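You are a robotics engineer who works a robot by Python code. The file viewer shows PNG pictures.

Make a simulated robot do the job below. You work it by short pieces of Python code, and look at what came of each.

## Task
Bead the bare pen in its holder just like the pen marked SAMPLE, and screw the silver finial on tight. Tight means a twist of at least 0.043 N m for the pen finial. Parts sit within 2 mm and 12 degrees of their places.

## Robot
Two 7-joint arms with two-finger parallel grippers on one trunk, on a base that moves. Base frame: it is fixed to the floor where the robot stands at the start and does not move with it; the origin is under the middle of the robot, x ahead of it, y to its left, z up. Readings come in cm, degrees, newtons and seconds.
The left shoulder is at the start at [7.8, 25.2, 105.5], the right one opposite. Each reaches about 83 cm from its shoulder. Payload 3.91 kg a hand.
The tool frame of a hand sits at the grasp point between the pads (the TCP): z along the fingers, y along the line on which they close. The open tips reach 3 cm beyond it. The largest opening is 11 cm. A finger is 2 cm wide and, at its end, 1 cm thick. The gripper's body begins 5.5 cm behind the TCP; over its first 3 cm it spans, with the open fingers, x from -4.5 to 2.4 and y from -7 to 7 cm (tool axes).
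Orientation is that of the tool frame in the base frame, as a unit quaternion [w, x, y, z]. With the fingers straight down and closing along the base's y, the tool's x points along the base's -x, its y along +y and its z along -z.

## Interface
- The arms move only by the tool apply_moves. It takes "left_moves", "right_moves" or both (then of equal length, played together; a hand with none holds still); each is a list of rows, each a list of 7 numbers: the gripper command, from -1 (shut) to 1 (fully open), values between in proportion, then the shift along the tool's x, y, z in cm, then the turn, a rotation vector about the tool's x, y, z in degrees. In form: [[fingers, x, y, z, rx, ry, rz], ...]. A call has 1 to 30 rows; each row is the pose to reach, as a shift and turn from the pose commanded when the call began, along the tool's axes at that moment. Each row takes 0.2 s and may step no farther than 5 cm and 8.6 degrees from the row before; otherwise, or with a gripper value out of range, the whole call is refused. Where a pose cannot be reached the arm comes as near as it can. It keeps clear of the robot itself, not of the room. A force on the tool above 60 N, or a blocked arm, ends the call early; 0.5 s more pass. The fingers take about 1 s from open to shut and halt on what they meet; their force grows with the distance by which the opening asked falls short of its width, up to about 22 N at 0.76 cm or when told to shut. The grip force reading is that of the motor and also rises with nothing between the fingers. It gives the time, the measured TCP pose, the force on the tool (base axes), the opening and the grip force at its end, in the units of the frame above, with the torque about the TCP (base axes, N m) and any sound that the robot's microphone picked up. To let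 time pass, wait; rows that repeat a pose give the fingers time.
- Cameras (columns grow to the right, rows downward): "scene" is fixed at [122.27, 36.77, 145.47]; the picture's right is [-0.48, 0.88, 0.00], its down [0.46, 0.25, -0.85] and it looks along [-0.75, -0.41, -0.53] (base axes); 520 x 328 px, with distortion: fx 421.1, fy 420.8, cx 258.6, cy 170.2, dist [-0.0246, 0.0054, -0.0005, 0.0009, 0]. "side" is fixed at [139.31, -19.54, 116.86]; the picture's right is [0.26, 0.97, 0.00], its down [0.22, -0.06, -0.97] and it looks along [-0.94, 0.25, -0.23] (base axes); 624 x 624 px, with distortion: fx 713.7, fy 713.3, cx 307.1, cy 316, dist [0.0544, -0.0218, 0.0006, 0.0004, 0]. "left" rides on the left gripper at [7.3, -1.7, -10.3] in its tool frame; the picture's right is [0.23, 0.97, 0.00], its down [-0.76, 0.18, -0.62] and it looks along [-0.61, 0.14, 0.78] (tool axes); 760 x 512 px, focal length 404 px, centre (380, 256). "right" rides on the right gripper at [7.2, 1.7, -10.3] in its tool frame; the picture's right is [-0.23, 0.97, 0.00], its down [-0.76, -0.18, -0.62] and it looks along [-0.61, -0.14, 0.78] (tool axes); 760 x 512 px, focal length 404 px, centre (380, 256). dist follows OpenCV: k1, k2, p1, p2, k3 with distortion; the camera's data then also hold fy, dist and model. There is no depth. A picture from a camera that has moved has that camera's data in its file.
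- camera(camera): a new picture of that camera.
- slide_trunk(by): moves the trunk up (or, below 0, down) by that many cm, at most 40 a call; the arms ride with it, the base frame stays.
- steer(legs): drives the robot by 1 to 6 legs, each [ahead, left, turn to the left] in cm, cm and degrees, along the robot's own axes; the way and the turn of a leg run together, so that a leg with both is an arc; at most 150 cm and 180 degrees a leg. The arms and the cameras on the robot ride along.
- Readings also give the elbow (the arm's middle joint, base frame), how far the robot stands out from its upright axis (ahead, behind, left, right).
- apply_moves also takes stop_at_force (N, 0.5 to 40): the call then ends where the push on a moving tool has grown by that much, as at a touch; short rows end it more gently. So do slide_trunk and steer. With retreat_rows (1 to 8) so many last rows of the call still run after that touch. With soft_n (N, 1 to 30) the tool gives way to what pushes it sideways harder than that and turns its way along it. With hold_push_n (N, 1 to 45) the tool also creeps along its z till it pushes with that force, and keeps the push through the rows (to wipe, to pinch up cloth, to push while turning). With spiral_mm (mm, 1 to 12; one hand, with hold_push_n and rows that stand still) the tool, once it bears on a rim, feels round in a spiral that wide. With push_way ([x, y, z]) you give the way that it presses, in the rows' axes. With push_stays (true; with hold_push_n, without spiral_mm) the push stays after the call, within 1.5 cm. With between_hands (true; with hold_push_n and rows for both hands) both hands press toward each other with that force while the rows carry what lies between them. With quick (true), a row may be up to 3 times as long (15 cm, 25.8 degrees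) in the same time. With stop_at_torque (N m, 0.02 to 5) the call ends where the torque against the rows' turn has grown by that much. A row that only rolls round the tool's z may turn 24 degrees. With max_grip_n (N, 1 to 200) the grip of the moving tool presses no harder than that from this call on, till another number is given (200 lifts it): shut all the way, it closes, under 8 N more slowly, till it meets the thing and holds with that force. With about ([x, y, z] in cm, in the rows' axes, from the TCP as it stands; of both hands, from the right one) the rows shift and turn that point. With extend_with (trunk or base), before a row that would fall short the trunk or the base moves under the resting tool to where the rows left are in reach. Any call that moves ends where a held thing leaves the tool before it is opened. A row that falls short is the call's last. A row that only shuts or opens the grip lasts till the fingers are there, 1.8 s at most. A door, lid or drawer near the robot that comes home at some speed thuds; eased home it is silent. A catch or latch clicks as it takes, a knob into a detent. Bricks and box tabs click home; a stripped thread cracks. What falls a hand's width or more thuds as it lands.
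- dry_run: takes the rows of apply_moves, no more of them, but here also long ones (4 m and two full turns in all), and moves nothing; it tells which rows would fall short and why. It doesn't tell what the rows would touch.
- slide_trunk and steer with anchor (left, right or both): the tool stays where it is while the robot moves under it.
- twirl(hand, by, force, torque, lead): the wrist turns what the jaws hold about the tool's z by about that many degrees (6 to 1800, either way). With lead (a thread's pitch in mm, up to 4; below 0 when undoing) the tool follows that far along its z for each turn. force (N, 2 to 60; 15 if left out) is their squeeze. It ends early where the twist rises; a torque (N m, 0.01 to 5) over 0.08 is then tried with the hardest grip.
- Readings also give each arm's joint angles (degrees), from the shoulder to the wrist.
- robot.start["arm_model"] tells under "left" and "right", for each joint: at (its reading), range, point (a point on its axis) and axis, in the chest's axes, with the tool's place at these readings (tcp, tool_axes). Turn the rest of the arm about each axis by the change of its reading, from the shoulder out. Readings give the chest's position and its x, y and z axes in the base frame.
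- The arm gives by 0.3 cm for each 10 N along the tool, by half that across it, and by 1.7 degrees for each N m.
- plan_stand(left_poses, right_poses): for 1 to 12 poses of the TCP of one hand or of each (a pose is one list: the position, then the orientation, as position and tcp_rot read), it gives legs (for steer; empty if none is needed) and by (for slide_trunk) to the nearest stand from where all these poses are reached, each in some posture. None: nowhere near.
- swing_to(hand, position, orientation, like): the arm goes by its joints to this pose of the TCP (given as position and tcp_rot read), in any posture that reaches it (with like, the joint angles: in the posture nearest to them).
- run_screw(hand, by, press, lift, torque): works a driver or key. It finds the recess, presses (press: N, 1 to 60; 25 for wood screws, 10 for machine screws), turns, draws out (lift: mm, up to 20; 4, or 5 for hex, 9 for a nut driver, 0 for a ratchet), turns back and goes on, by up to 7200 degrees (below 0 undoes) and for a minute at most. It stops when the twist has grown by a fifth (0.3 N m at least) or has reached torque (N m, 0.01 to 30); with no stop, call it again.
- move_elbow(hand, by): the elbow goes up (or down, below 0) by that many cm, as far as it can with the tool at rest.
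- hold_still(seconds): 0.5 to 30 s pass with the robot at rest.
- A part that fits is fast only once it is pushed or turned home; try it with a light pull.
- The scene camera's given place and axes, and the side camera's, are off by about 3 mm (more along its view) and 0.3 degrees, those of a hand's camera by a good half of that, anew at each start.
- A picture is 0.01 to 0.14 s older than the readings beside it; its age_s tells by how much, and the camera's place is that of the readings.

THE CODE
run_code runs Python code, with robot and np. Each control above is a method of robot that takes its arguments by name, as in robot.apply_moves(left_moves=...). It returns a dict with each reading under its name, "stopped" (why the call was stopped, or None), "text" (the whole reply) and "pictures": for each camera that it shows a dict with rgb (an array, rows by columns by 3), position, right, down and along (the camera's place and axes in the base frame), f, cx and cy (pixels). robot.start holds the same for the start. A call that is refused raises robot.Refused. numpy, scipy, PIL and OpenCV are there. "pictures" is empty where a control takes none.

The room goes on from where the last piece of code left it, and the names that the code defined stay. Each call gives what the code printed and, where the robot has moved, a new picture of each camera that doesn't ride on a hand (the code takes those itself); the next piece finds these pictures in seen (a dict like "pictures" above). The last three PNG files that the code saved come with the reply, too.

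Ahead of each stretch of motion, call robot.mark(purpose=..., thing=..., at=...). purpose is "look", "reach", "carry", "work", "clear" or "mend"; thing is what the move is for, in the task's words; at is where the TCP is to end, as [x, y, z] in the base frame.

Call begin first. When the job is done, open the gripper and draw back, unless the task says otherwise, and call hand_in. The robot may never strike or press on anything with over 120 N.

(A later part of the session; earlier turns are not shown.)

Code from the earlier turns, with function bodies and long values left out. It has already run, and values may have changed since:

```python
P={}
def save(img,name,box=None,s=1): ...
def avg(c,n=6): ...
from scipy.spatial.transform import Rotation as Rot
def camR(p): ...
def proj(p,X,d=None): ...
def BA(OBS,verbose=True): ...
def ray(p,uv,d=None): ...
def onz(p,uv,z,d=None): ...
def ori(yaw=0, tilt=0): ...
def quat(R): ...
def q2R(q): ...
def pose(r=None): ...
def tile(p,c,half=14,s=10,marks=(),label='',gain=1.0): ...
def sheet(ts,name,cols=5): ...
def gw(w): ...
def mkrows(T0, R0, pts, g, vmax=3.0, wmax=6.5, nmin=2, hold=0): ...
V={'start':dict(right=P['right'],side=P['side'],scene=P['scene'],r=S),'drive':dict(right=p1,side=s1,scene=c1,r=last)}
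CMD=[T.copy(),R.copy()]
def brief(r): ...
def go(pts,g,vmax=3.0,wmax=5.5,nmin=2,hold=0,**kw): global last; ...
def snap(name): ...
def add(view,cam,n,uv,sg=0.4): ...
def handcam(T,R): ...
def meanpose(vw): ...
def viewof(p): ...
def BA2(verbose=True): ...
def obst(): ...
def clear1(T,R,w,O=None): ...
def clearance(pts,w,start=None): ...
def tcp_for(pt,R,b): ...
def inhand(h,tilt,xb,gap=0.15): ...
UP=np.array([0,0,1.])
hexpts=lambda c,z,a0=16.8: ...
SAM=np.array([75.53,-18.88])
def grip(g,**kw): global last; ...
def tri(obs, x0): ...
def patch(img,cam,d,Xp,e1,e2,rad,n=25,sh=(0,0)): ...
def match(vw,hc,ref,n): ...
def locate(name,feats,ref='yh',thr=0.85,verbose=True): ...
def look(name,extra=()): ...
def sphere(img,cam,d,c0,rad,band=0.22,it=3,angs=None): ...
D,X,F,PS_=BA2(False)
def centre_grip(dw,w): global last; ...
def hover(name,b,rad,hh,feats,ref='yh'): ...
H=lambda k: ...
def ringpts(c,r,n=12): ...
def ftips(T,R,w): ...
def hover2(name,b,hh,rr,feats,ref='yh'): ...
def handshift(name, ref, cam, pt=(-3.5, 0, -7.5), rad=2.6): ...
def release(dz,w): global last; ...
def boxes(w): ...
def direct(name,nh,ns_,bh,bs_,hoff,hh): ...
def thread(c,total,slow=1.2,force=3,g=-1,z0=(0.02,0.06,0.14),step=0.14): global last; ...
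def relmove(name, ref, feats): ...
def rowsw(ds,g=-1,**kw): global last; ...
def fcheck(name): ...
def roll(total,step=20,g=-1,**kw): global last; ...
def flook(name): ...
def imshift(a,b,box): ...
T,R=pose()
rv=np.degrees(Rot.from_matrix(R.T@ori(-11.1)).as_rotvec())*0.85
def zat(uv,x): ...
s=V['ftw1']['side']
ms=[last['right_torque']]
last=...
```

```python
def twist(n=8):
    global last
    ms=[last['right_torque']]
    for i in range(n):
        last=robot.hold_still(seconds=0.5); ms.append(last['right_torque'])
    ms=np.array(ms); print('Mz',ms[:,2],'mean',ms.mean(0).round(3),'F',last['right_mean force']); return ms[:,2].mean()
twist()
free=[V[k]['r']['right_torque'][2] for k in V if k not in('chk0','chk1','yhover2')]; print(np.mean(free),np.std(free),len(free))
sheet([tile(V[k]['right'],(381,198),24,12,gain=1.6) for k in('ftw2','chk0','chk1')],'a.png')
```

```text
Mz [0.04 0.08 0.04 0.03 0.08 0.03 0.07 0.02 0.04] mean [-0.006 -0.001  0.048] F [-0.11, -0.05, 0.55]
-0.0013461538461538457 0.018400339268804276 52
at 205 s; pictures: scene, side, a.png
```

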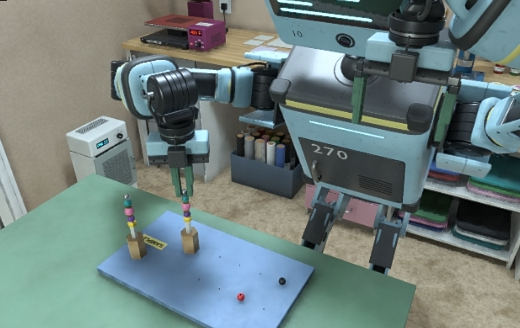

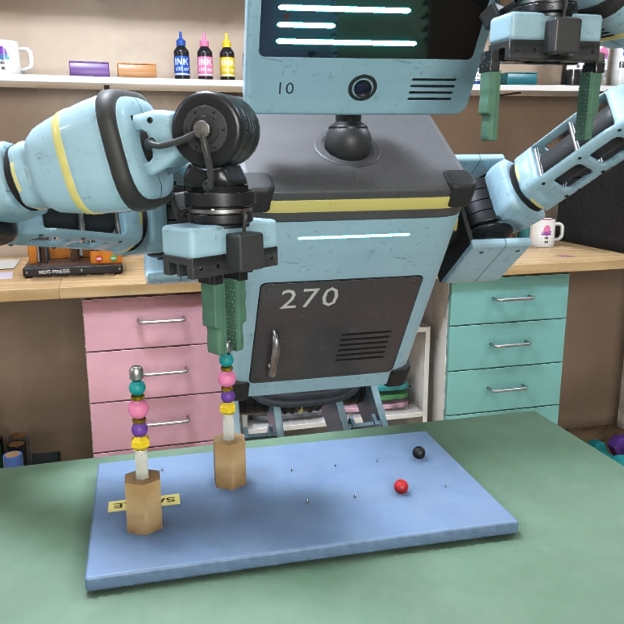

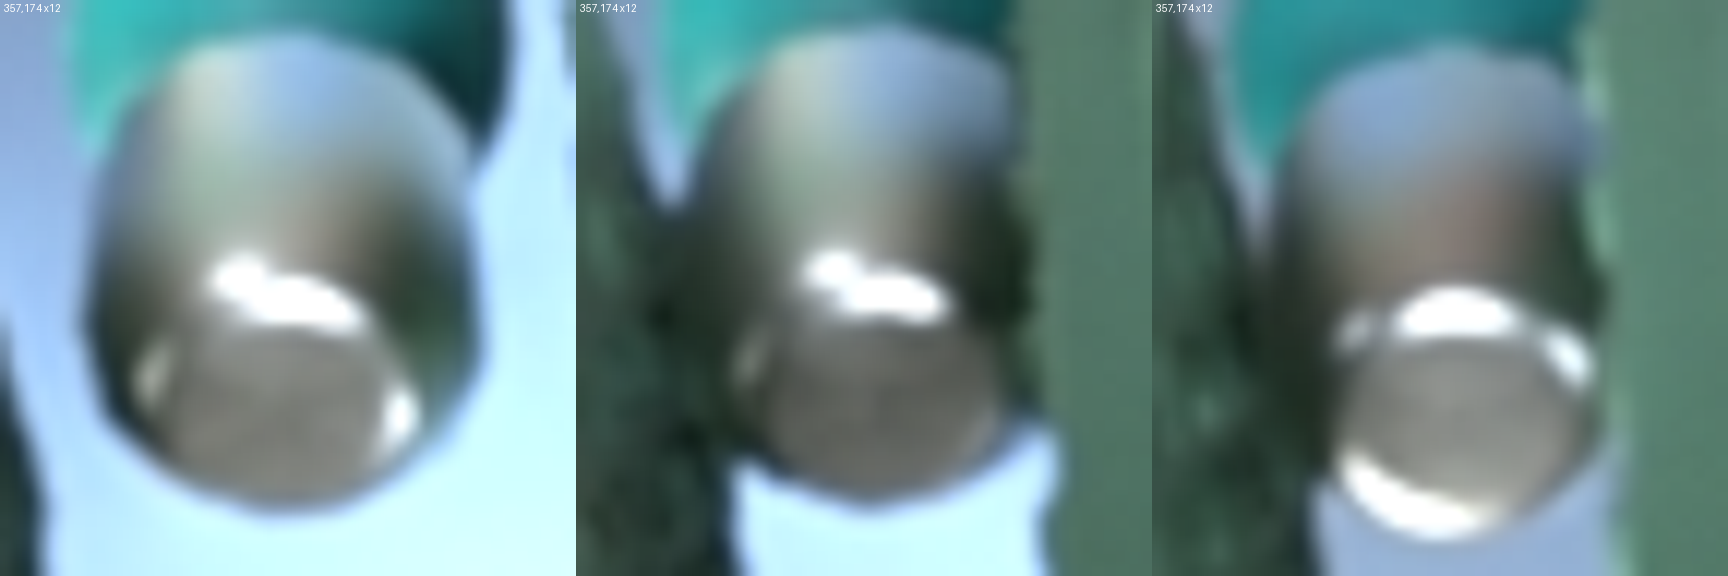

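```python
last=robot.apply_moves(right_moves=[[-1,0,0,0,0,0,float(a)] for a in np.arange(1,13)*1.5],max_grip_n=11.5,stop_at_torque=0.02); CMD[0],CMD[1]=pose(last); brief(last)
twist(7)
```

```text
t 209.0 pos [68.66 -9.76 99.15] yaw 14.01 z [ 0.0035  0.0045 -1.    ] F [-0.1, 0.6, -0.4] M [0.04, 0.0, 0.03] w 1.17 gf 11.0 stop None
   q [136.1, 50.6, -84.0, 112.9, 104.4, -101.3, 50.0] chest [28.67, 13.69, 106.67] cmd [68.66 -9.76 99.15]
   > right joints allow a turn about the tool's z of: [120.0, -220.0]
Mz [0.03 0.04 0.02 0.07 0.06 0.06 0.04 0.05] mean [ 0.005 -0.008  0.046] F [-0.22, 0.2, 0.07]
at 213 s; pictures: scene, side
```

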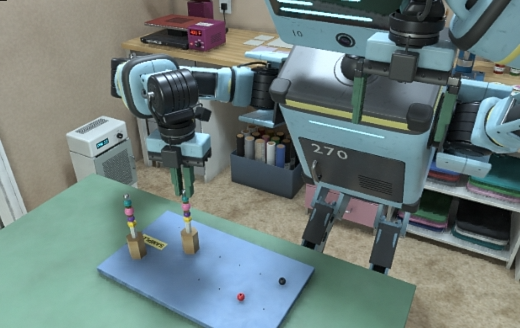

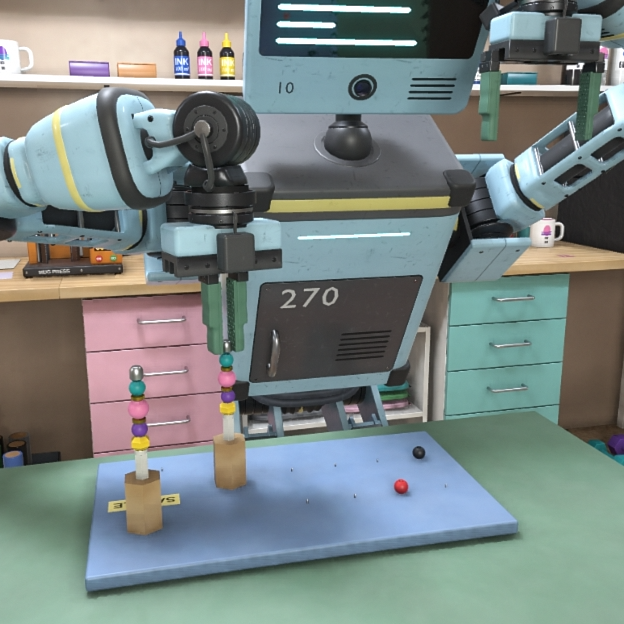

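```python
V['chk2']=dict(right=avg('right',12),side=avg('side',12),scene=avg('scene'),r=last)
sheet([tile(V[k]['right'],(381,198),24,12,gain=1.6) for k in('chk0','chk1','chk2')],'a.png')
sheet([tile(V[k]['side'],(228,415),28,6,gain=1.05,label=k) for k in('fh','fopen','ftw1','ftw2','chk0','chk1','chk2')],'b.png',4)
sheet([tile(V[k]['side'],(226,352),17,13,gain=1.2,label=k) for k in('ftw1','chk1','chk2')]+[tile(V['chk2']['side'],(137,381),17,13,gain=1.2)],'c.png',4)
```

```text
at 213 s; pictures: a.png, b.png, c.png
```

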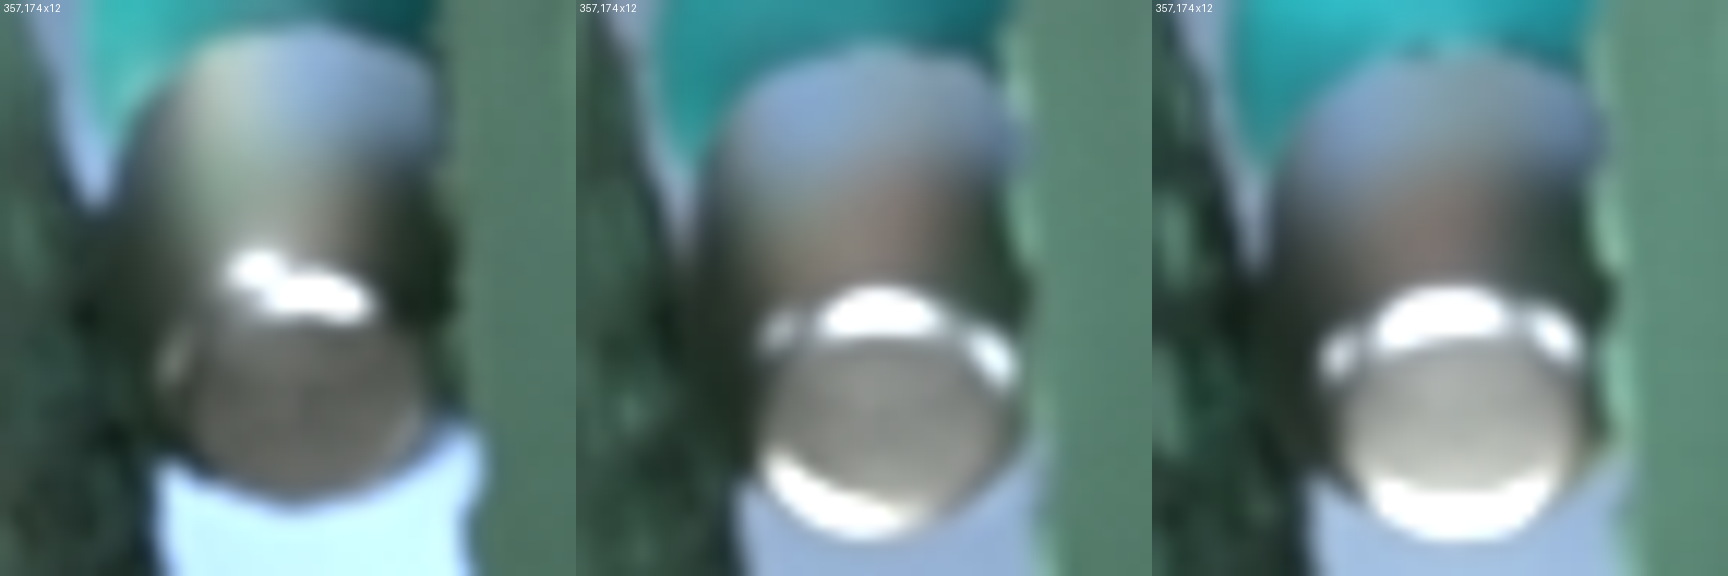

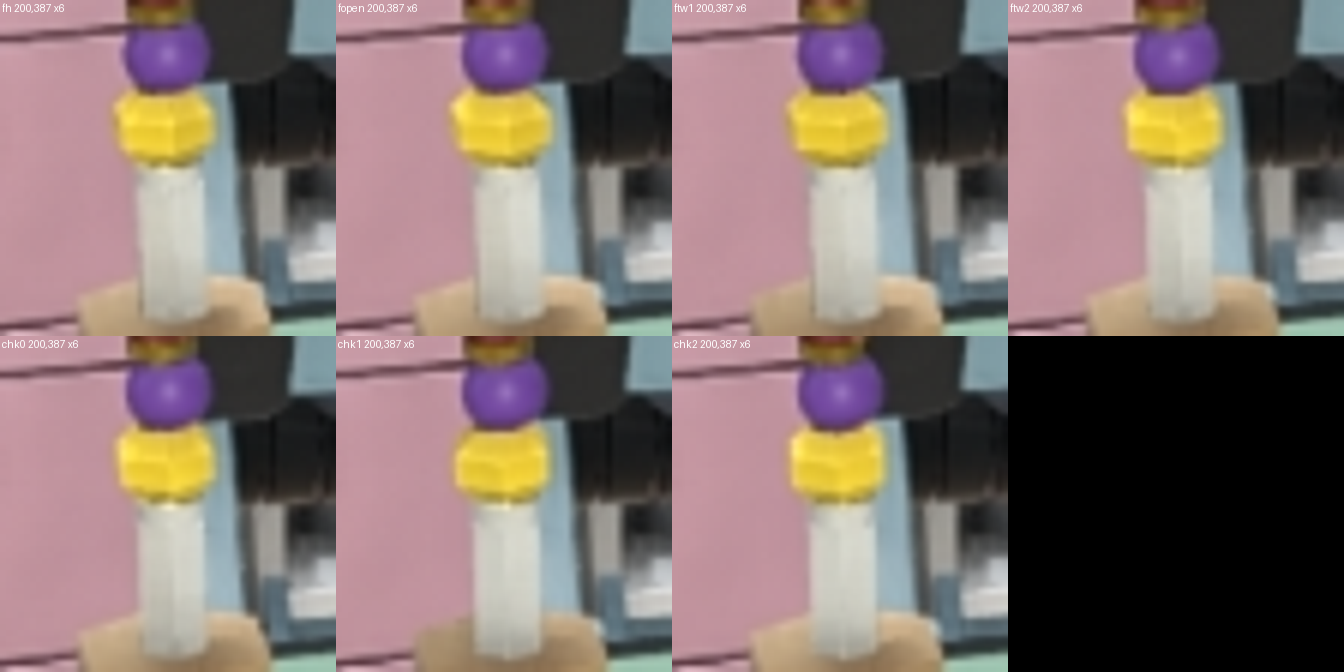

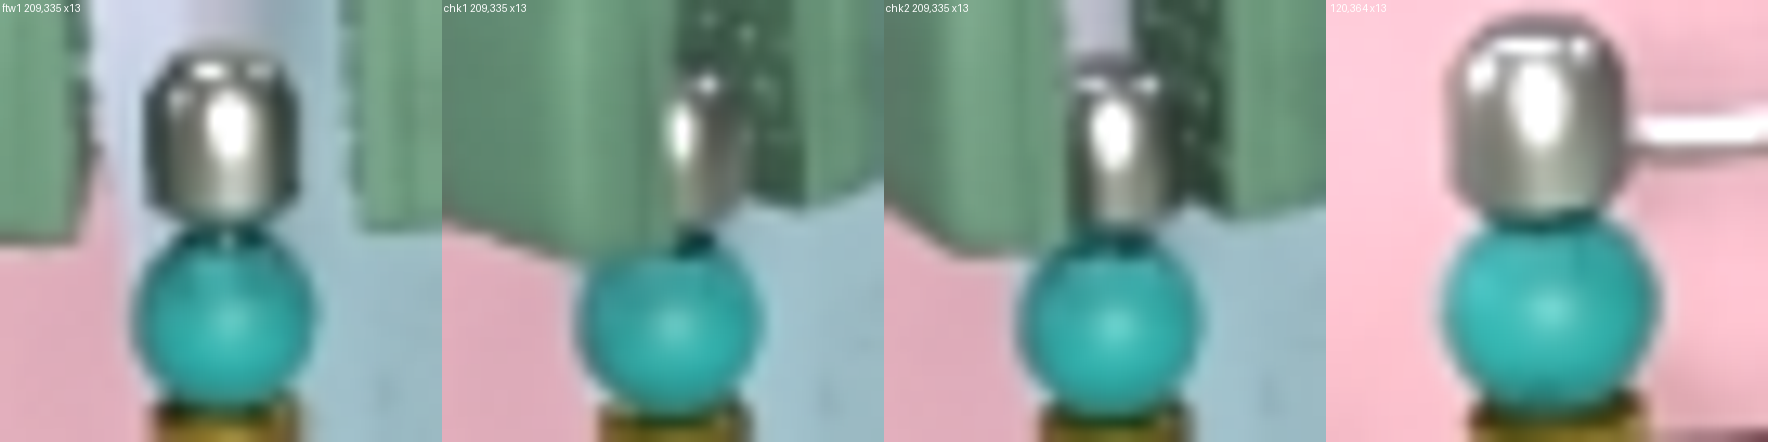

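```python
last=robot.apply_moves(right_moves=[[-1,0,0,0,0,0,float(a)] for a in np.arange(1,13)*1.5],max_grip_n=15.5,stop_at_torque=0.025); CMD[0],CMD[1]=pose(last); brief(last)
twist(6)
V['chk3']=dict(right=avg('right',12),side=avg('side',12),scene=avg('scene'),r=last)
sheet([tile(V[k]['right'],(381,198),24,12,gain=1.6) for k in('chk1','chk2','chk3')],'a.png')
sheet([tile(V[k]['side'],(228,395),60,5,gain=1.05,label=k) for k in('chk2','chk3')],'b.png',4)
```

```text
t 215.3 pos [68.7  -9.74 99.15] yaw -4.13 z [ 0.0042  0.0059 -1.    ] F [-0.2, -0.7, -0.5] M [0.01, 0.01, 0.04] w 1.17 gf 12.3 stop None
   q [136.4, 50.6, -84.4, 112.8, 104.5, -101.0, 67.9] chest [28.66, 13.69, 106.67] cmd [68.7  -9.74 99.15]
   > right joints allow a turn about the tool's z of: [100.0, -240.0]
Mz [ 0.04  0.03  0.05  0.05  0.02 -0.05  0.02] mean [-0.001  0.013  0.023] F [-0.4, 0.45, -0.3]
at 218 s; pictures: scene, side, a.png, b.png
```

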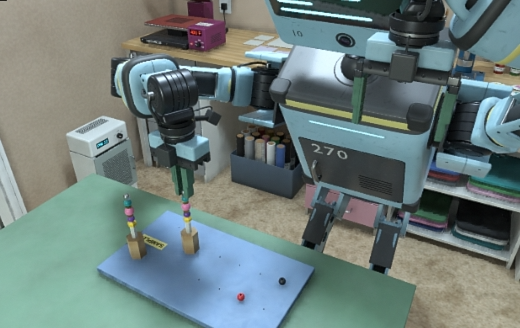

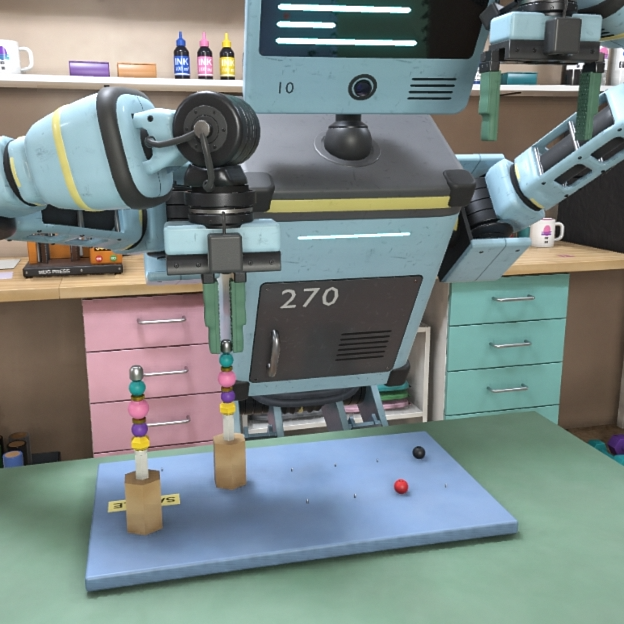

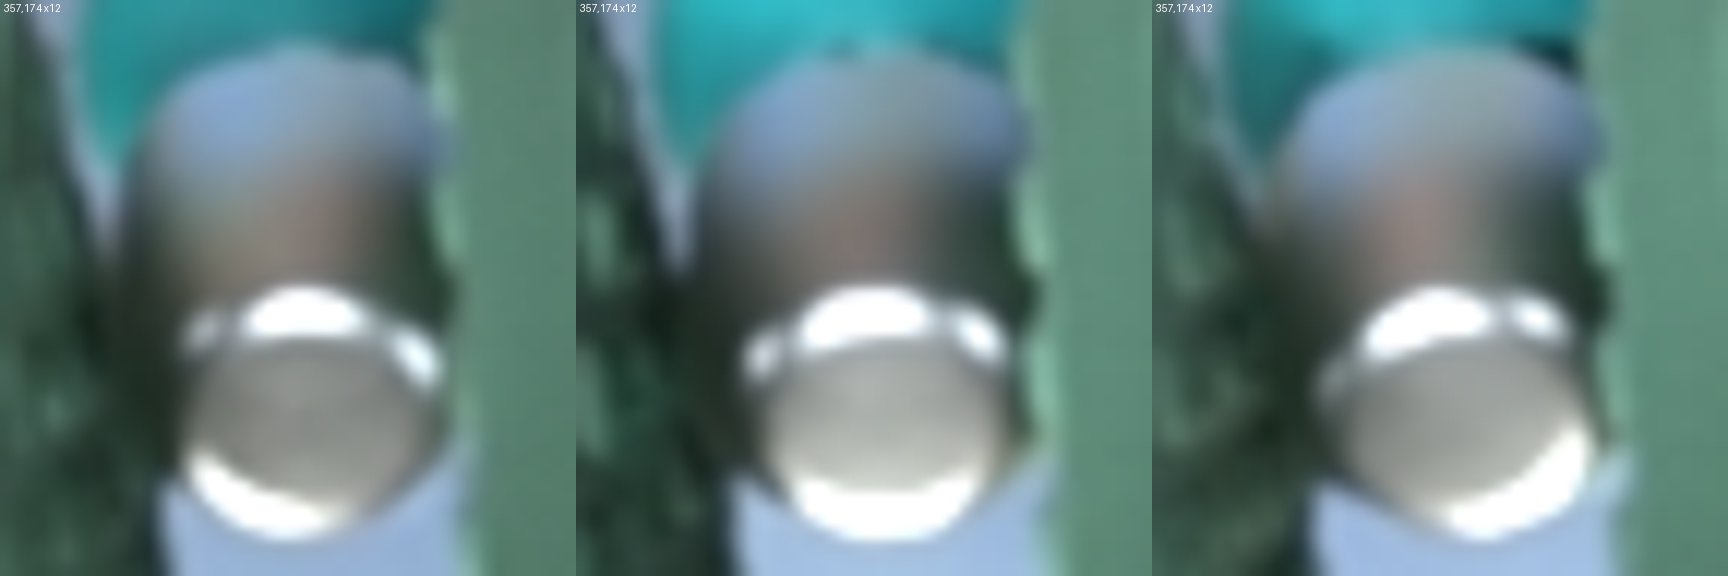

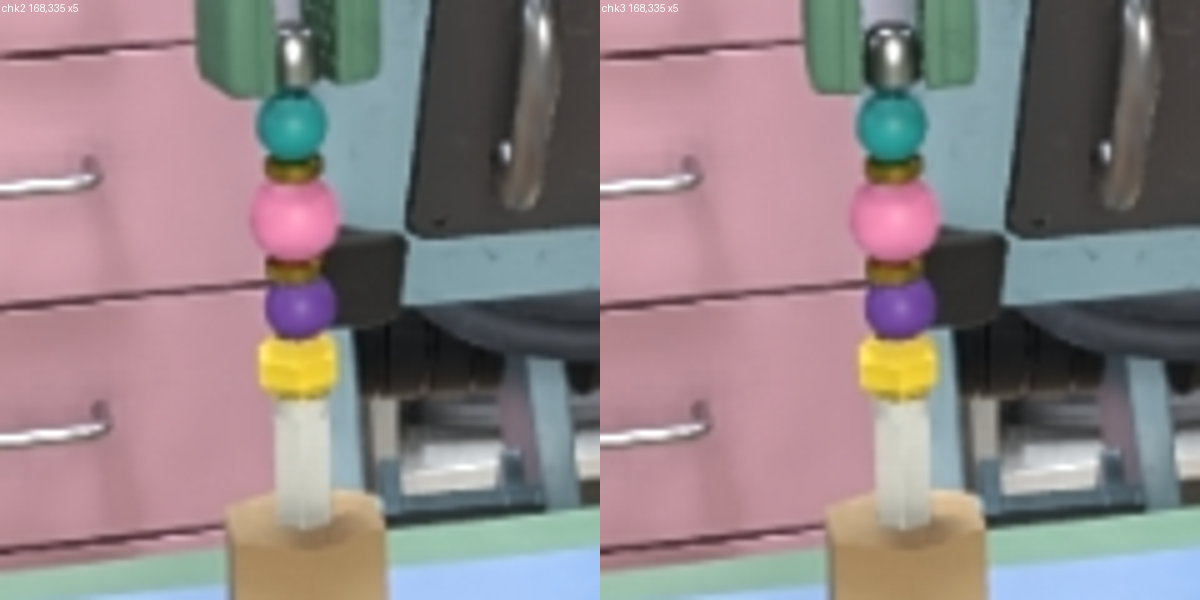

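```python
last=robot.apply_moves(right_moves=[[-1,0,0,0,0,0,0]],max_grip_n=200); brief(last)
last=robot.apply_moves(right_moves=[[-1,0,0,0,0,0,float(a)] for a in np.arange(1,23)*1.5],stop_at_torque=0.04); CMD[0],CMD[1]=pose(last); brief(last)
twist(6)
V['chk4']=dict(right=avg('right',12),side=avg('side',12),scene=avg('scene'),r=last)
sheet([tile(V[k]['right'],(381,198),24,12,gain=1.6) for k in('chk2','chk3','chk4')],'a.png')
sheet([tile(V[k]['side'],(228,395),60,5,gain=1.05,label=k) for k in('chk3','chk4')],'b.png',4)
```

```text
t 218.8 pos [68.68 -9.74 99.15] yaw -4.01 z [ 0.0042  0.0059 -1.    ] F [-0.3, -0.7, 0.0] M [0.01, 0.0, 0.04] w 1.13 gf 21.8 stop None
   q [136.4, 50.6, -84.4, 112.9, 104.5, -101.0, 67.9] chest [28.67, 13.69, 106.67] cmd [68.7  -9.74 99.15]
   > right joints allow a turn about the tool's z of: [100.0, -240.0]
t 222.4 pos [68.69 -9.75 99.18] yaw -16.55 z [ 0.0031  0.0076 -1.    ] F [1.1, 0.6, 0.1] M [0.0, -0.02, 0.1] w 1.13 gf 21.7 stop stopped in row 9 (right hand): the torque grew by the amount asked; the commanded pose is now the measured one
   q [138.4, 50.8, -86.7, 112.8, 105.4, -99.7, 80.0] chest [28.68, 13.69, 106.63] cmd [68.69 -9.75 99.18]
   > right joints allow a turn about the tool's z of: [90.0, -250.0]
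   > stopped in row 9 (right hand): the torque grew by the amount asked; the commanded pose is now the measured one
Mz [0.1  0.05 0.06 0.06 0.06 0.06 0.07] mean [0.004 0.006 0.066] F [-0.02, 0.56, 0.37]
at 226 s; pictures: scene, side, a.png, b.png
```

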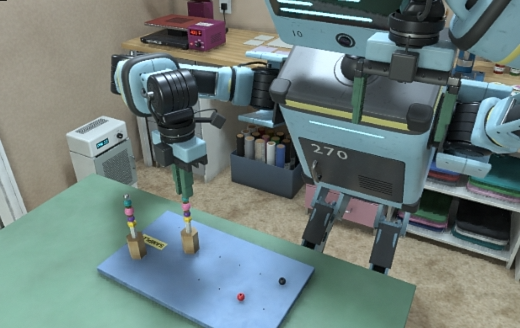

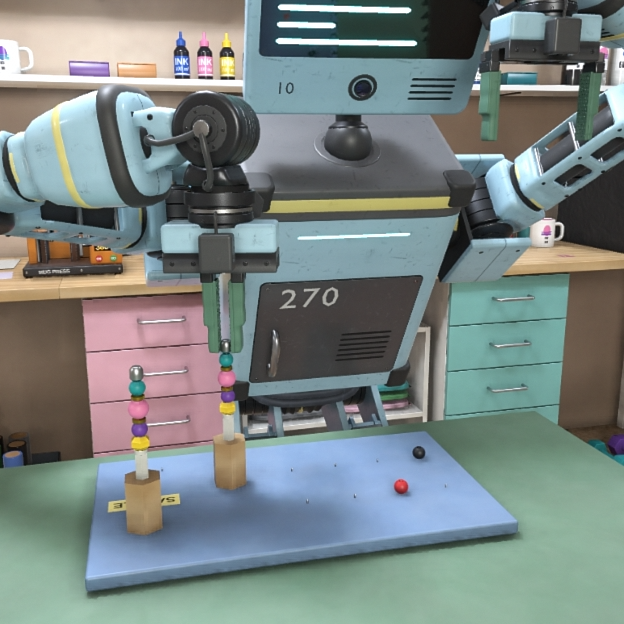

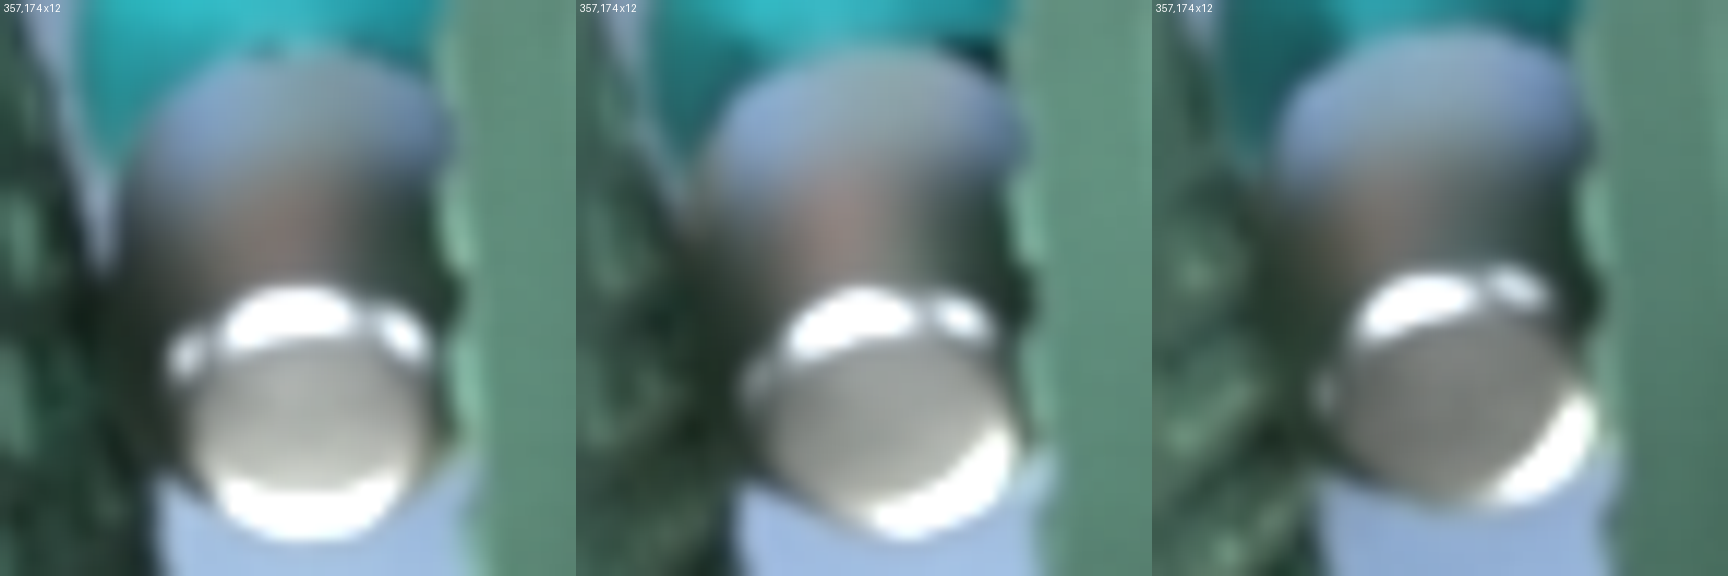

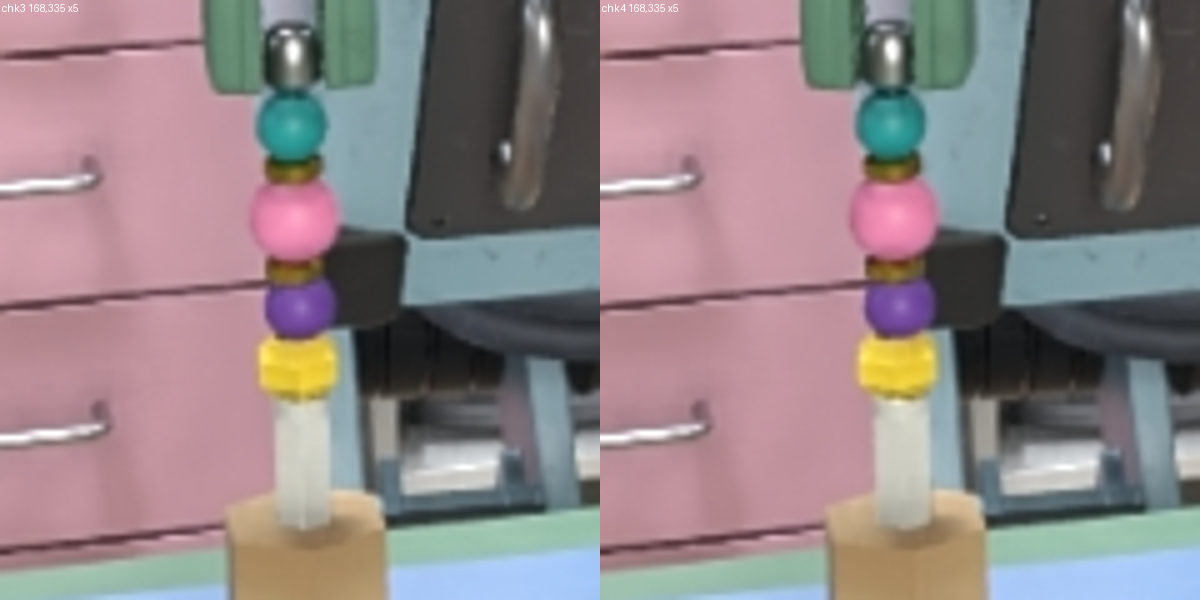

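```python
end=CMD[0]+np.array([-7,0,13])
robot.mark(purpose='clear',thing='silver finial',at=end.round(2).tolist())
grip(gw(3.5))
go([(CMD[0]+UP*3.5,CMD[1]),(end,CMD[1])],1.0,vmax=2.0)
v=snap('end')
sheet([tile(v['side'],(185,435),105,5),tile(v['scene'],(162,228),42,12)],'a.png')
s=v['side']
for n,z,rad in(('purple',91.42,.72),('pink',93.37,.93),('teal',95.42,.72)):
    a=sphere(s['rgb'],P['side'],D['side'],np.r_[68.72,-9.7,z],rad,angs=np.r_[-45:46:3,135:226:3])[0]; b=sphere(s['rgb'],P['side'],D['side'],np.r_[SAM,z],rad,angs=np.r_[-45:46:3,135:226:3])[0]
    print(n,zat(a,68.72),zat(b,75.51))
def hl(c):
    x,y=c; im=s['rgb'][y-3:y+5,x-3:x+4].mean(-1); w=np.clip(im-200,0,None); yy,xx=np.mgrid[y-3:y+5,x-3:x+4]; return ((xx*w).sum()/w.sum()+.5,(yy*w).sum()/w.sum()+.5)
print('finial',zat(hl((226,344)),68.72),zat(hl((136,372)),75.51))
```

```text
t 226.1 pos [68.69 -9.75 99.18] yaw -16.32 z [ 0.0054  0.0093 -0.9999] F [0.0, -0.1, -0.4] M [0.01, -0.02, -0.01] w 3.52 gf 0.1 stop None
   q [138.4, 50.8, -86.7, 112.8, 105.3, -99.7, 79.9] chest [28.68, 13.69, 106.63] cmd [68.69 -9.75 99.18]
   > right joints allow a turn about the tool's z of: [90.0, -250.0]
t 228.7 pos [ 61.91  -9.63 112.16] yaw -16.55 z [ 0.0031  0.0076 -1.    ] F [0.3, 0.3, 0.2] M [0.03, 0.01, -0.03] w 11.0 gf 0.2 stop None
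   q [152.4, 50.0, -78.0, 112.4, 123.2, -112.3, 87.7] chest [28.68, 13.69, 106.62] cmd [ 61.69  -9.75 112.18]
   > right joints allow a turn about the tool's z of: [90.0, -260.0]
purple 91.374 91.413
pink 93.34 93.446
teal 95.332 95.433
finial 96.894 96.929
at 229 s; pictures: scene, side
```

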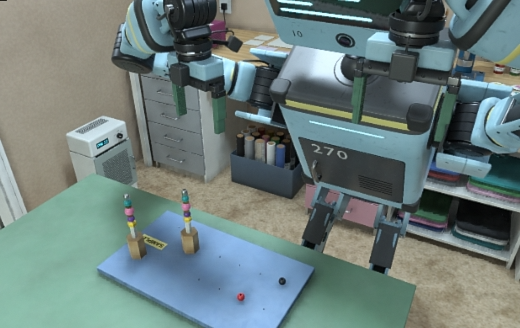

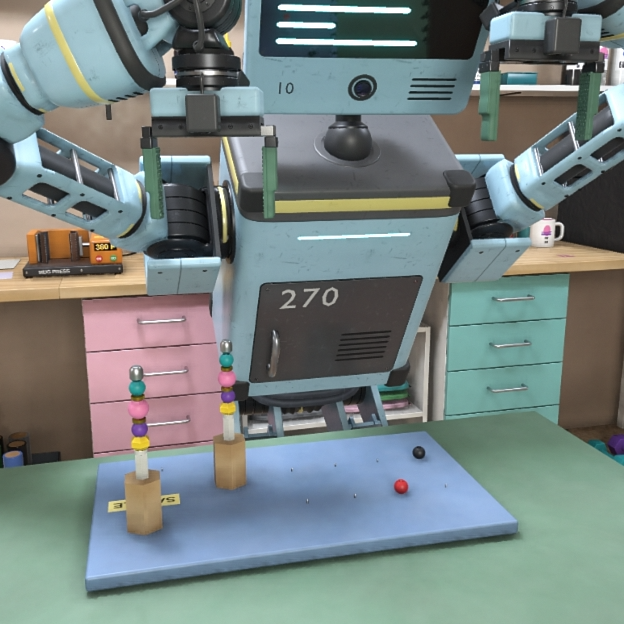

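```python
save(v['side']['rgb'],'final.png',(90,325,440,550),4)
```

```text
at 229 s; pictures: final.png
```

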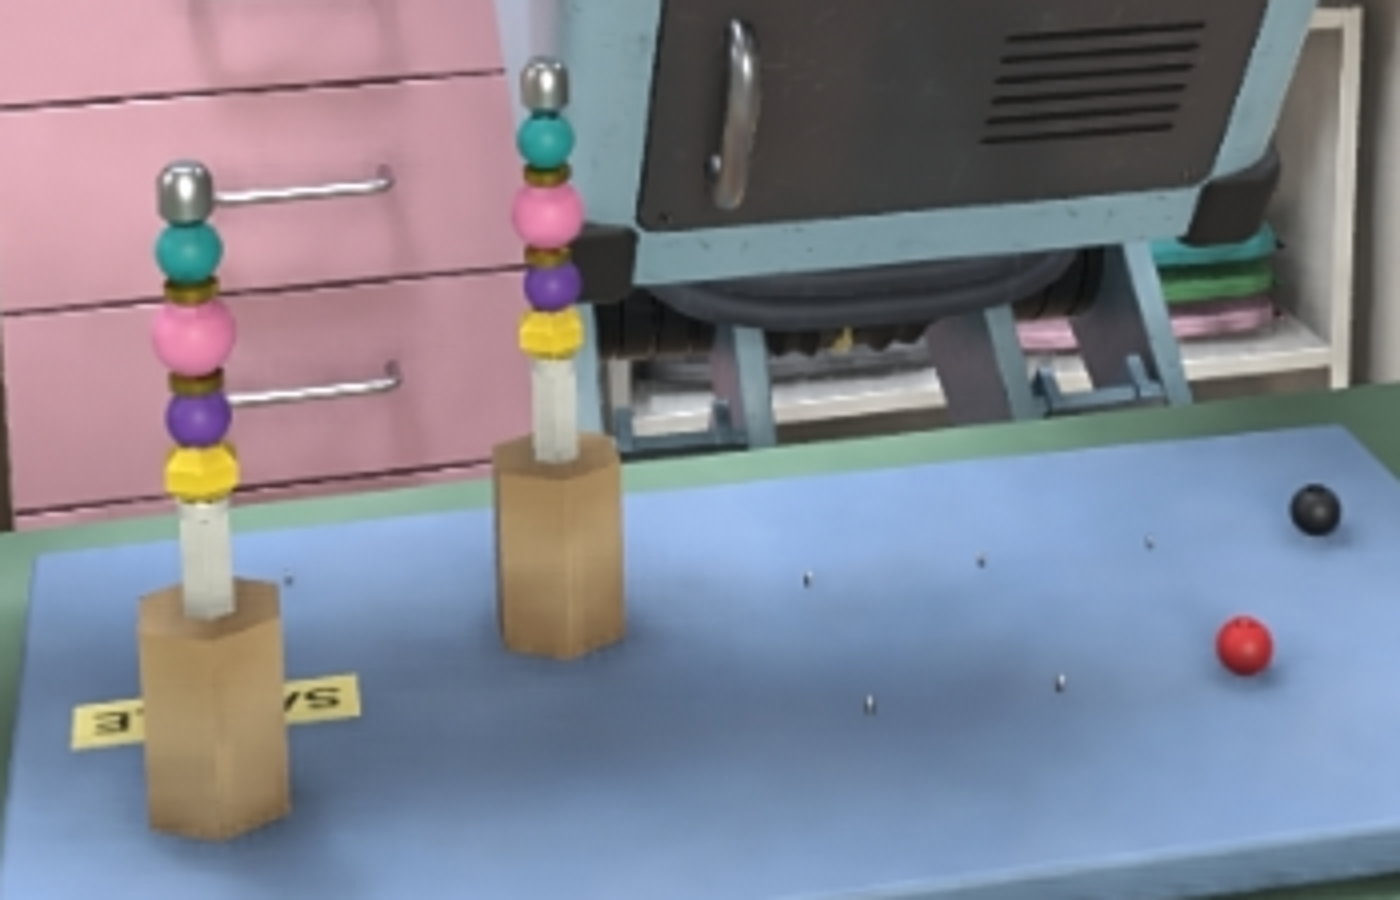

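Request:
hand_in()

```text
Handed in.
```

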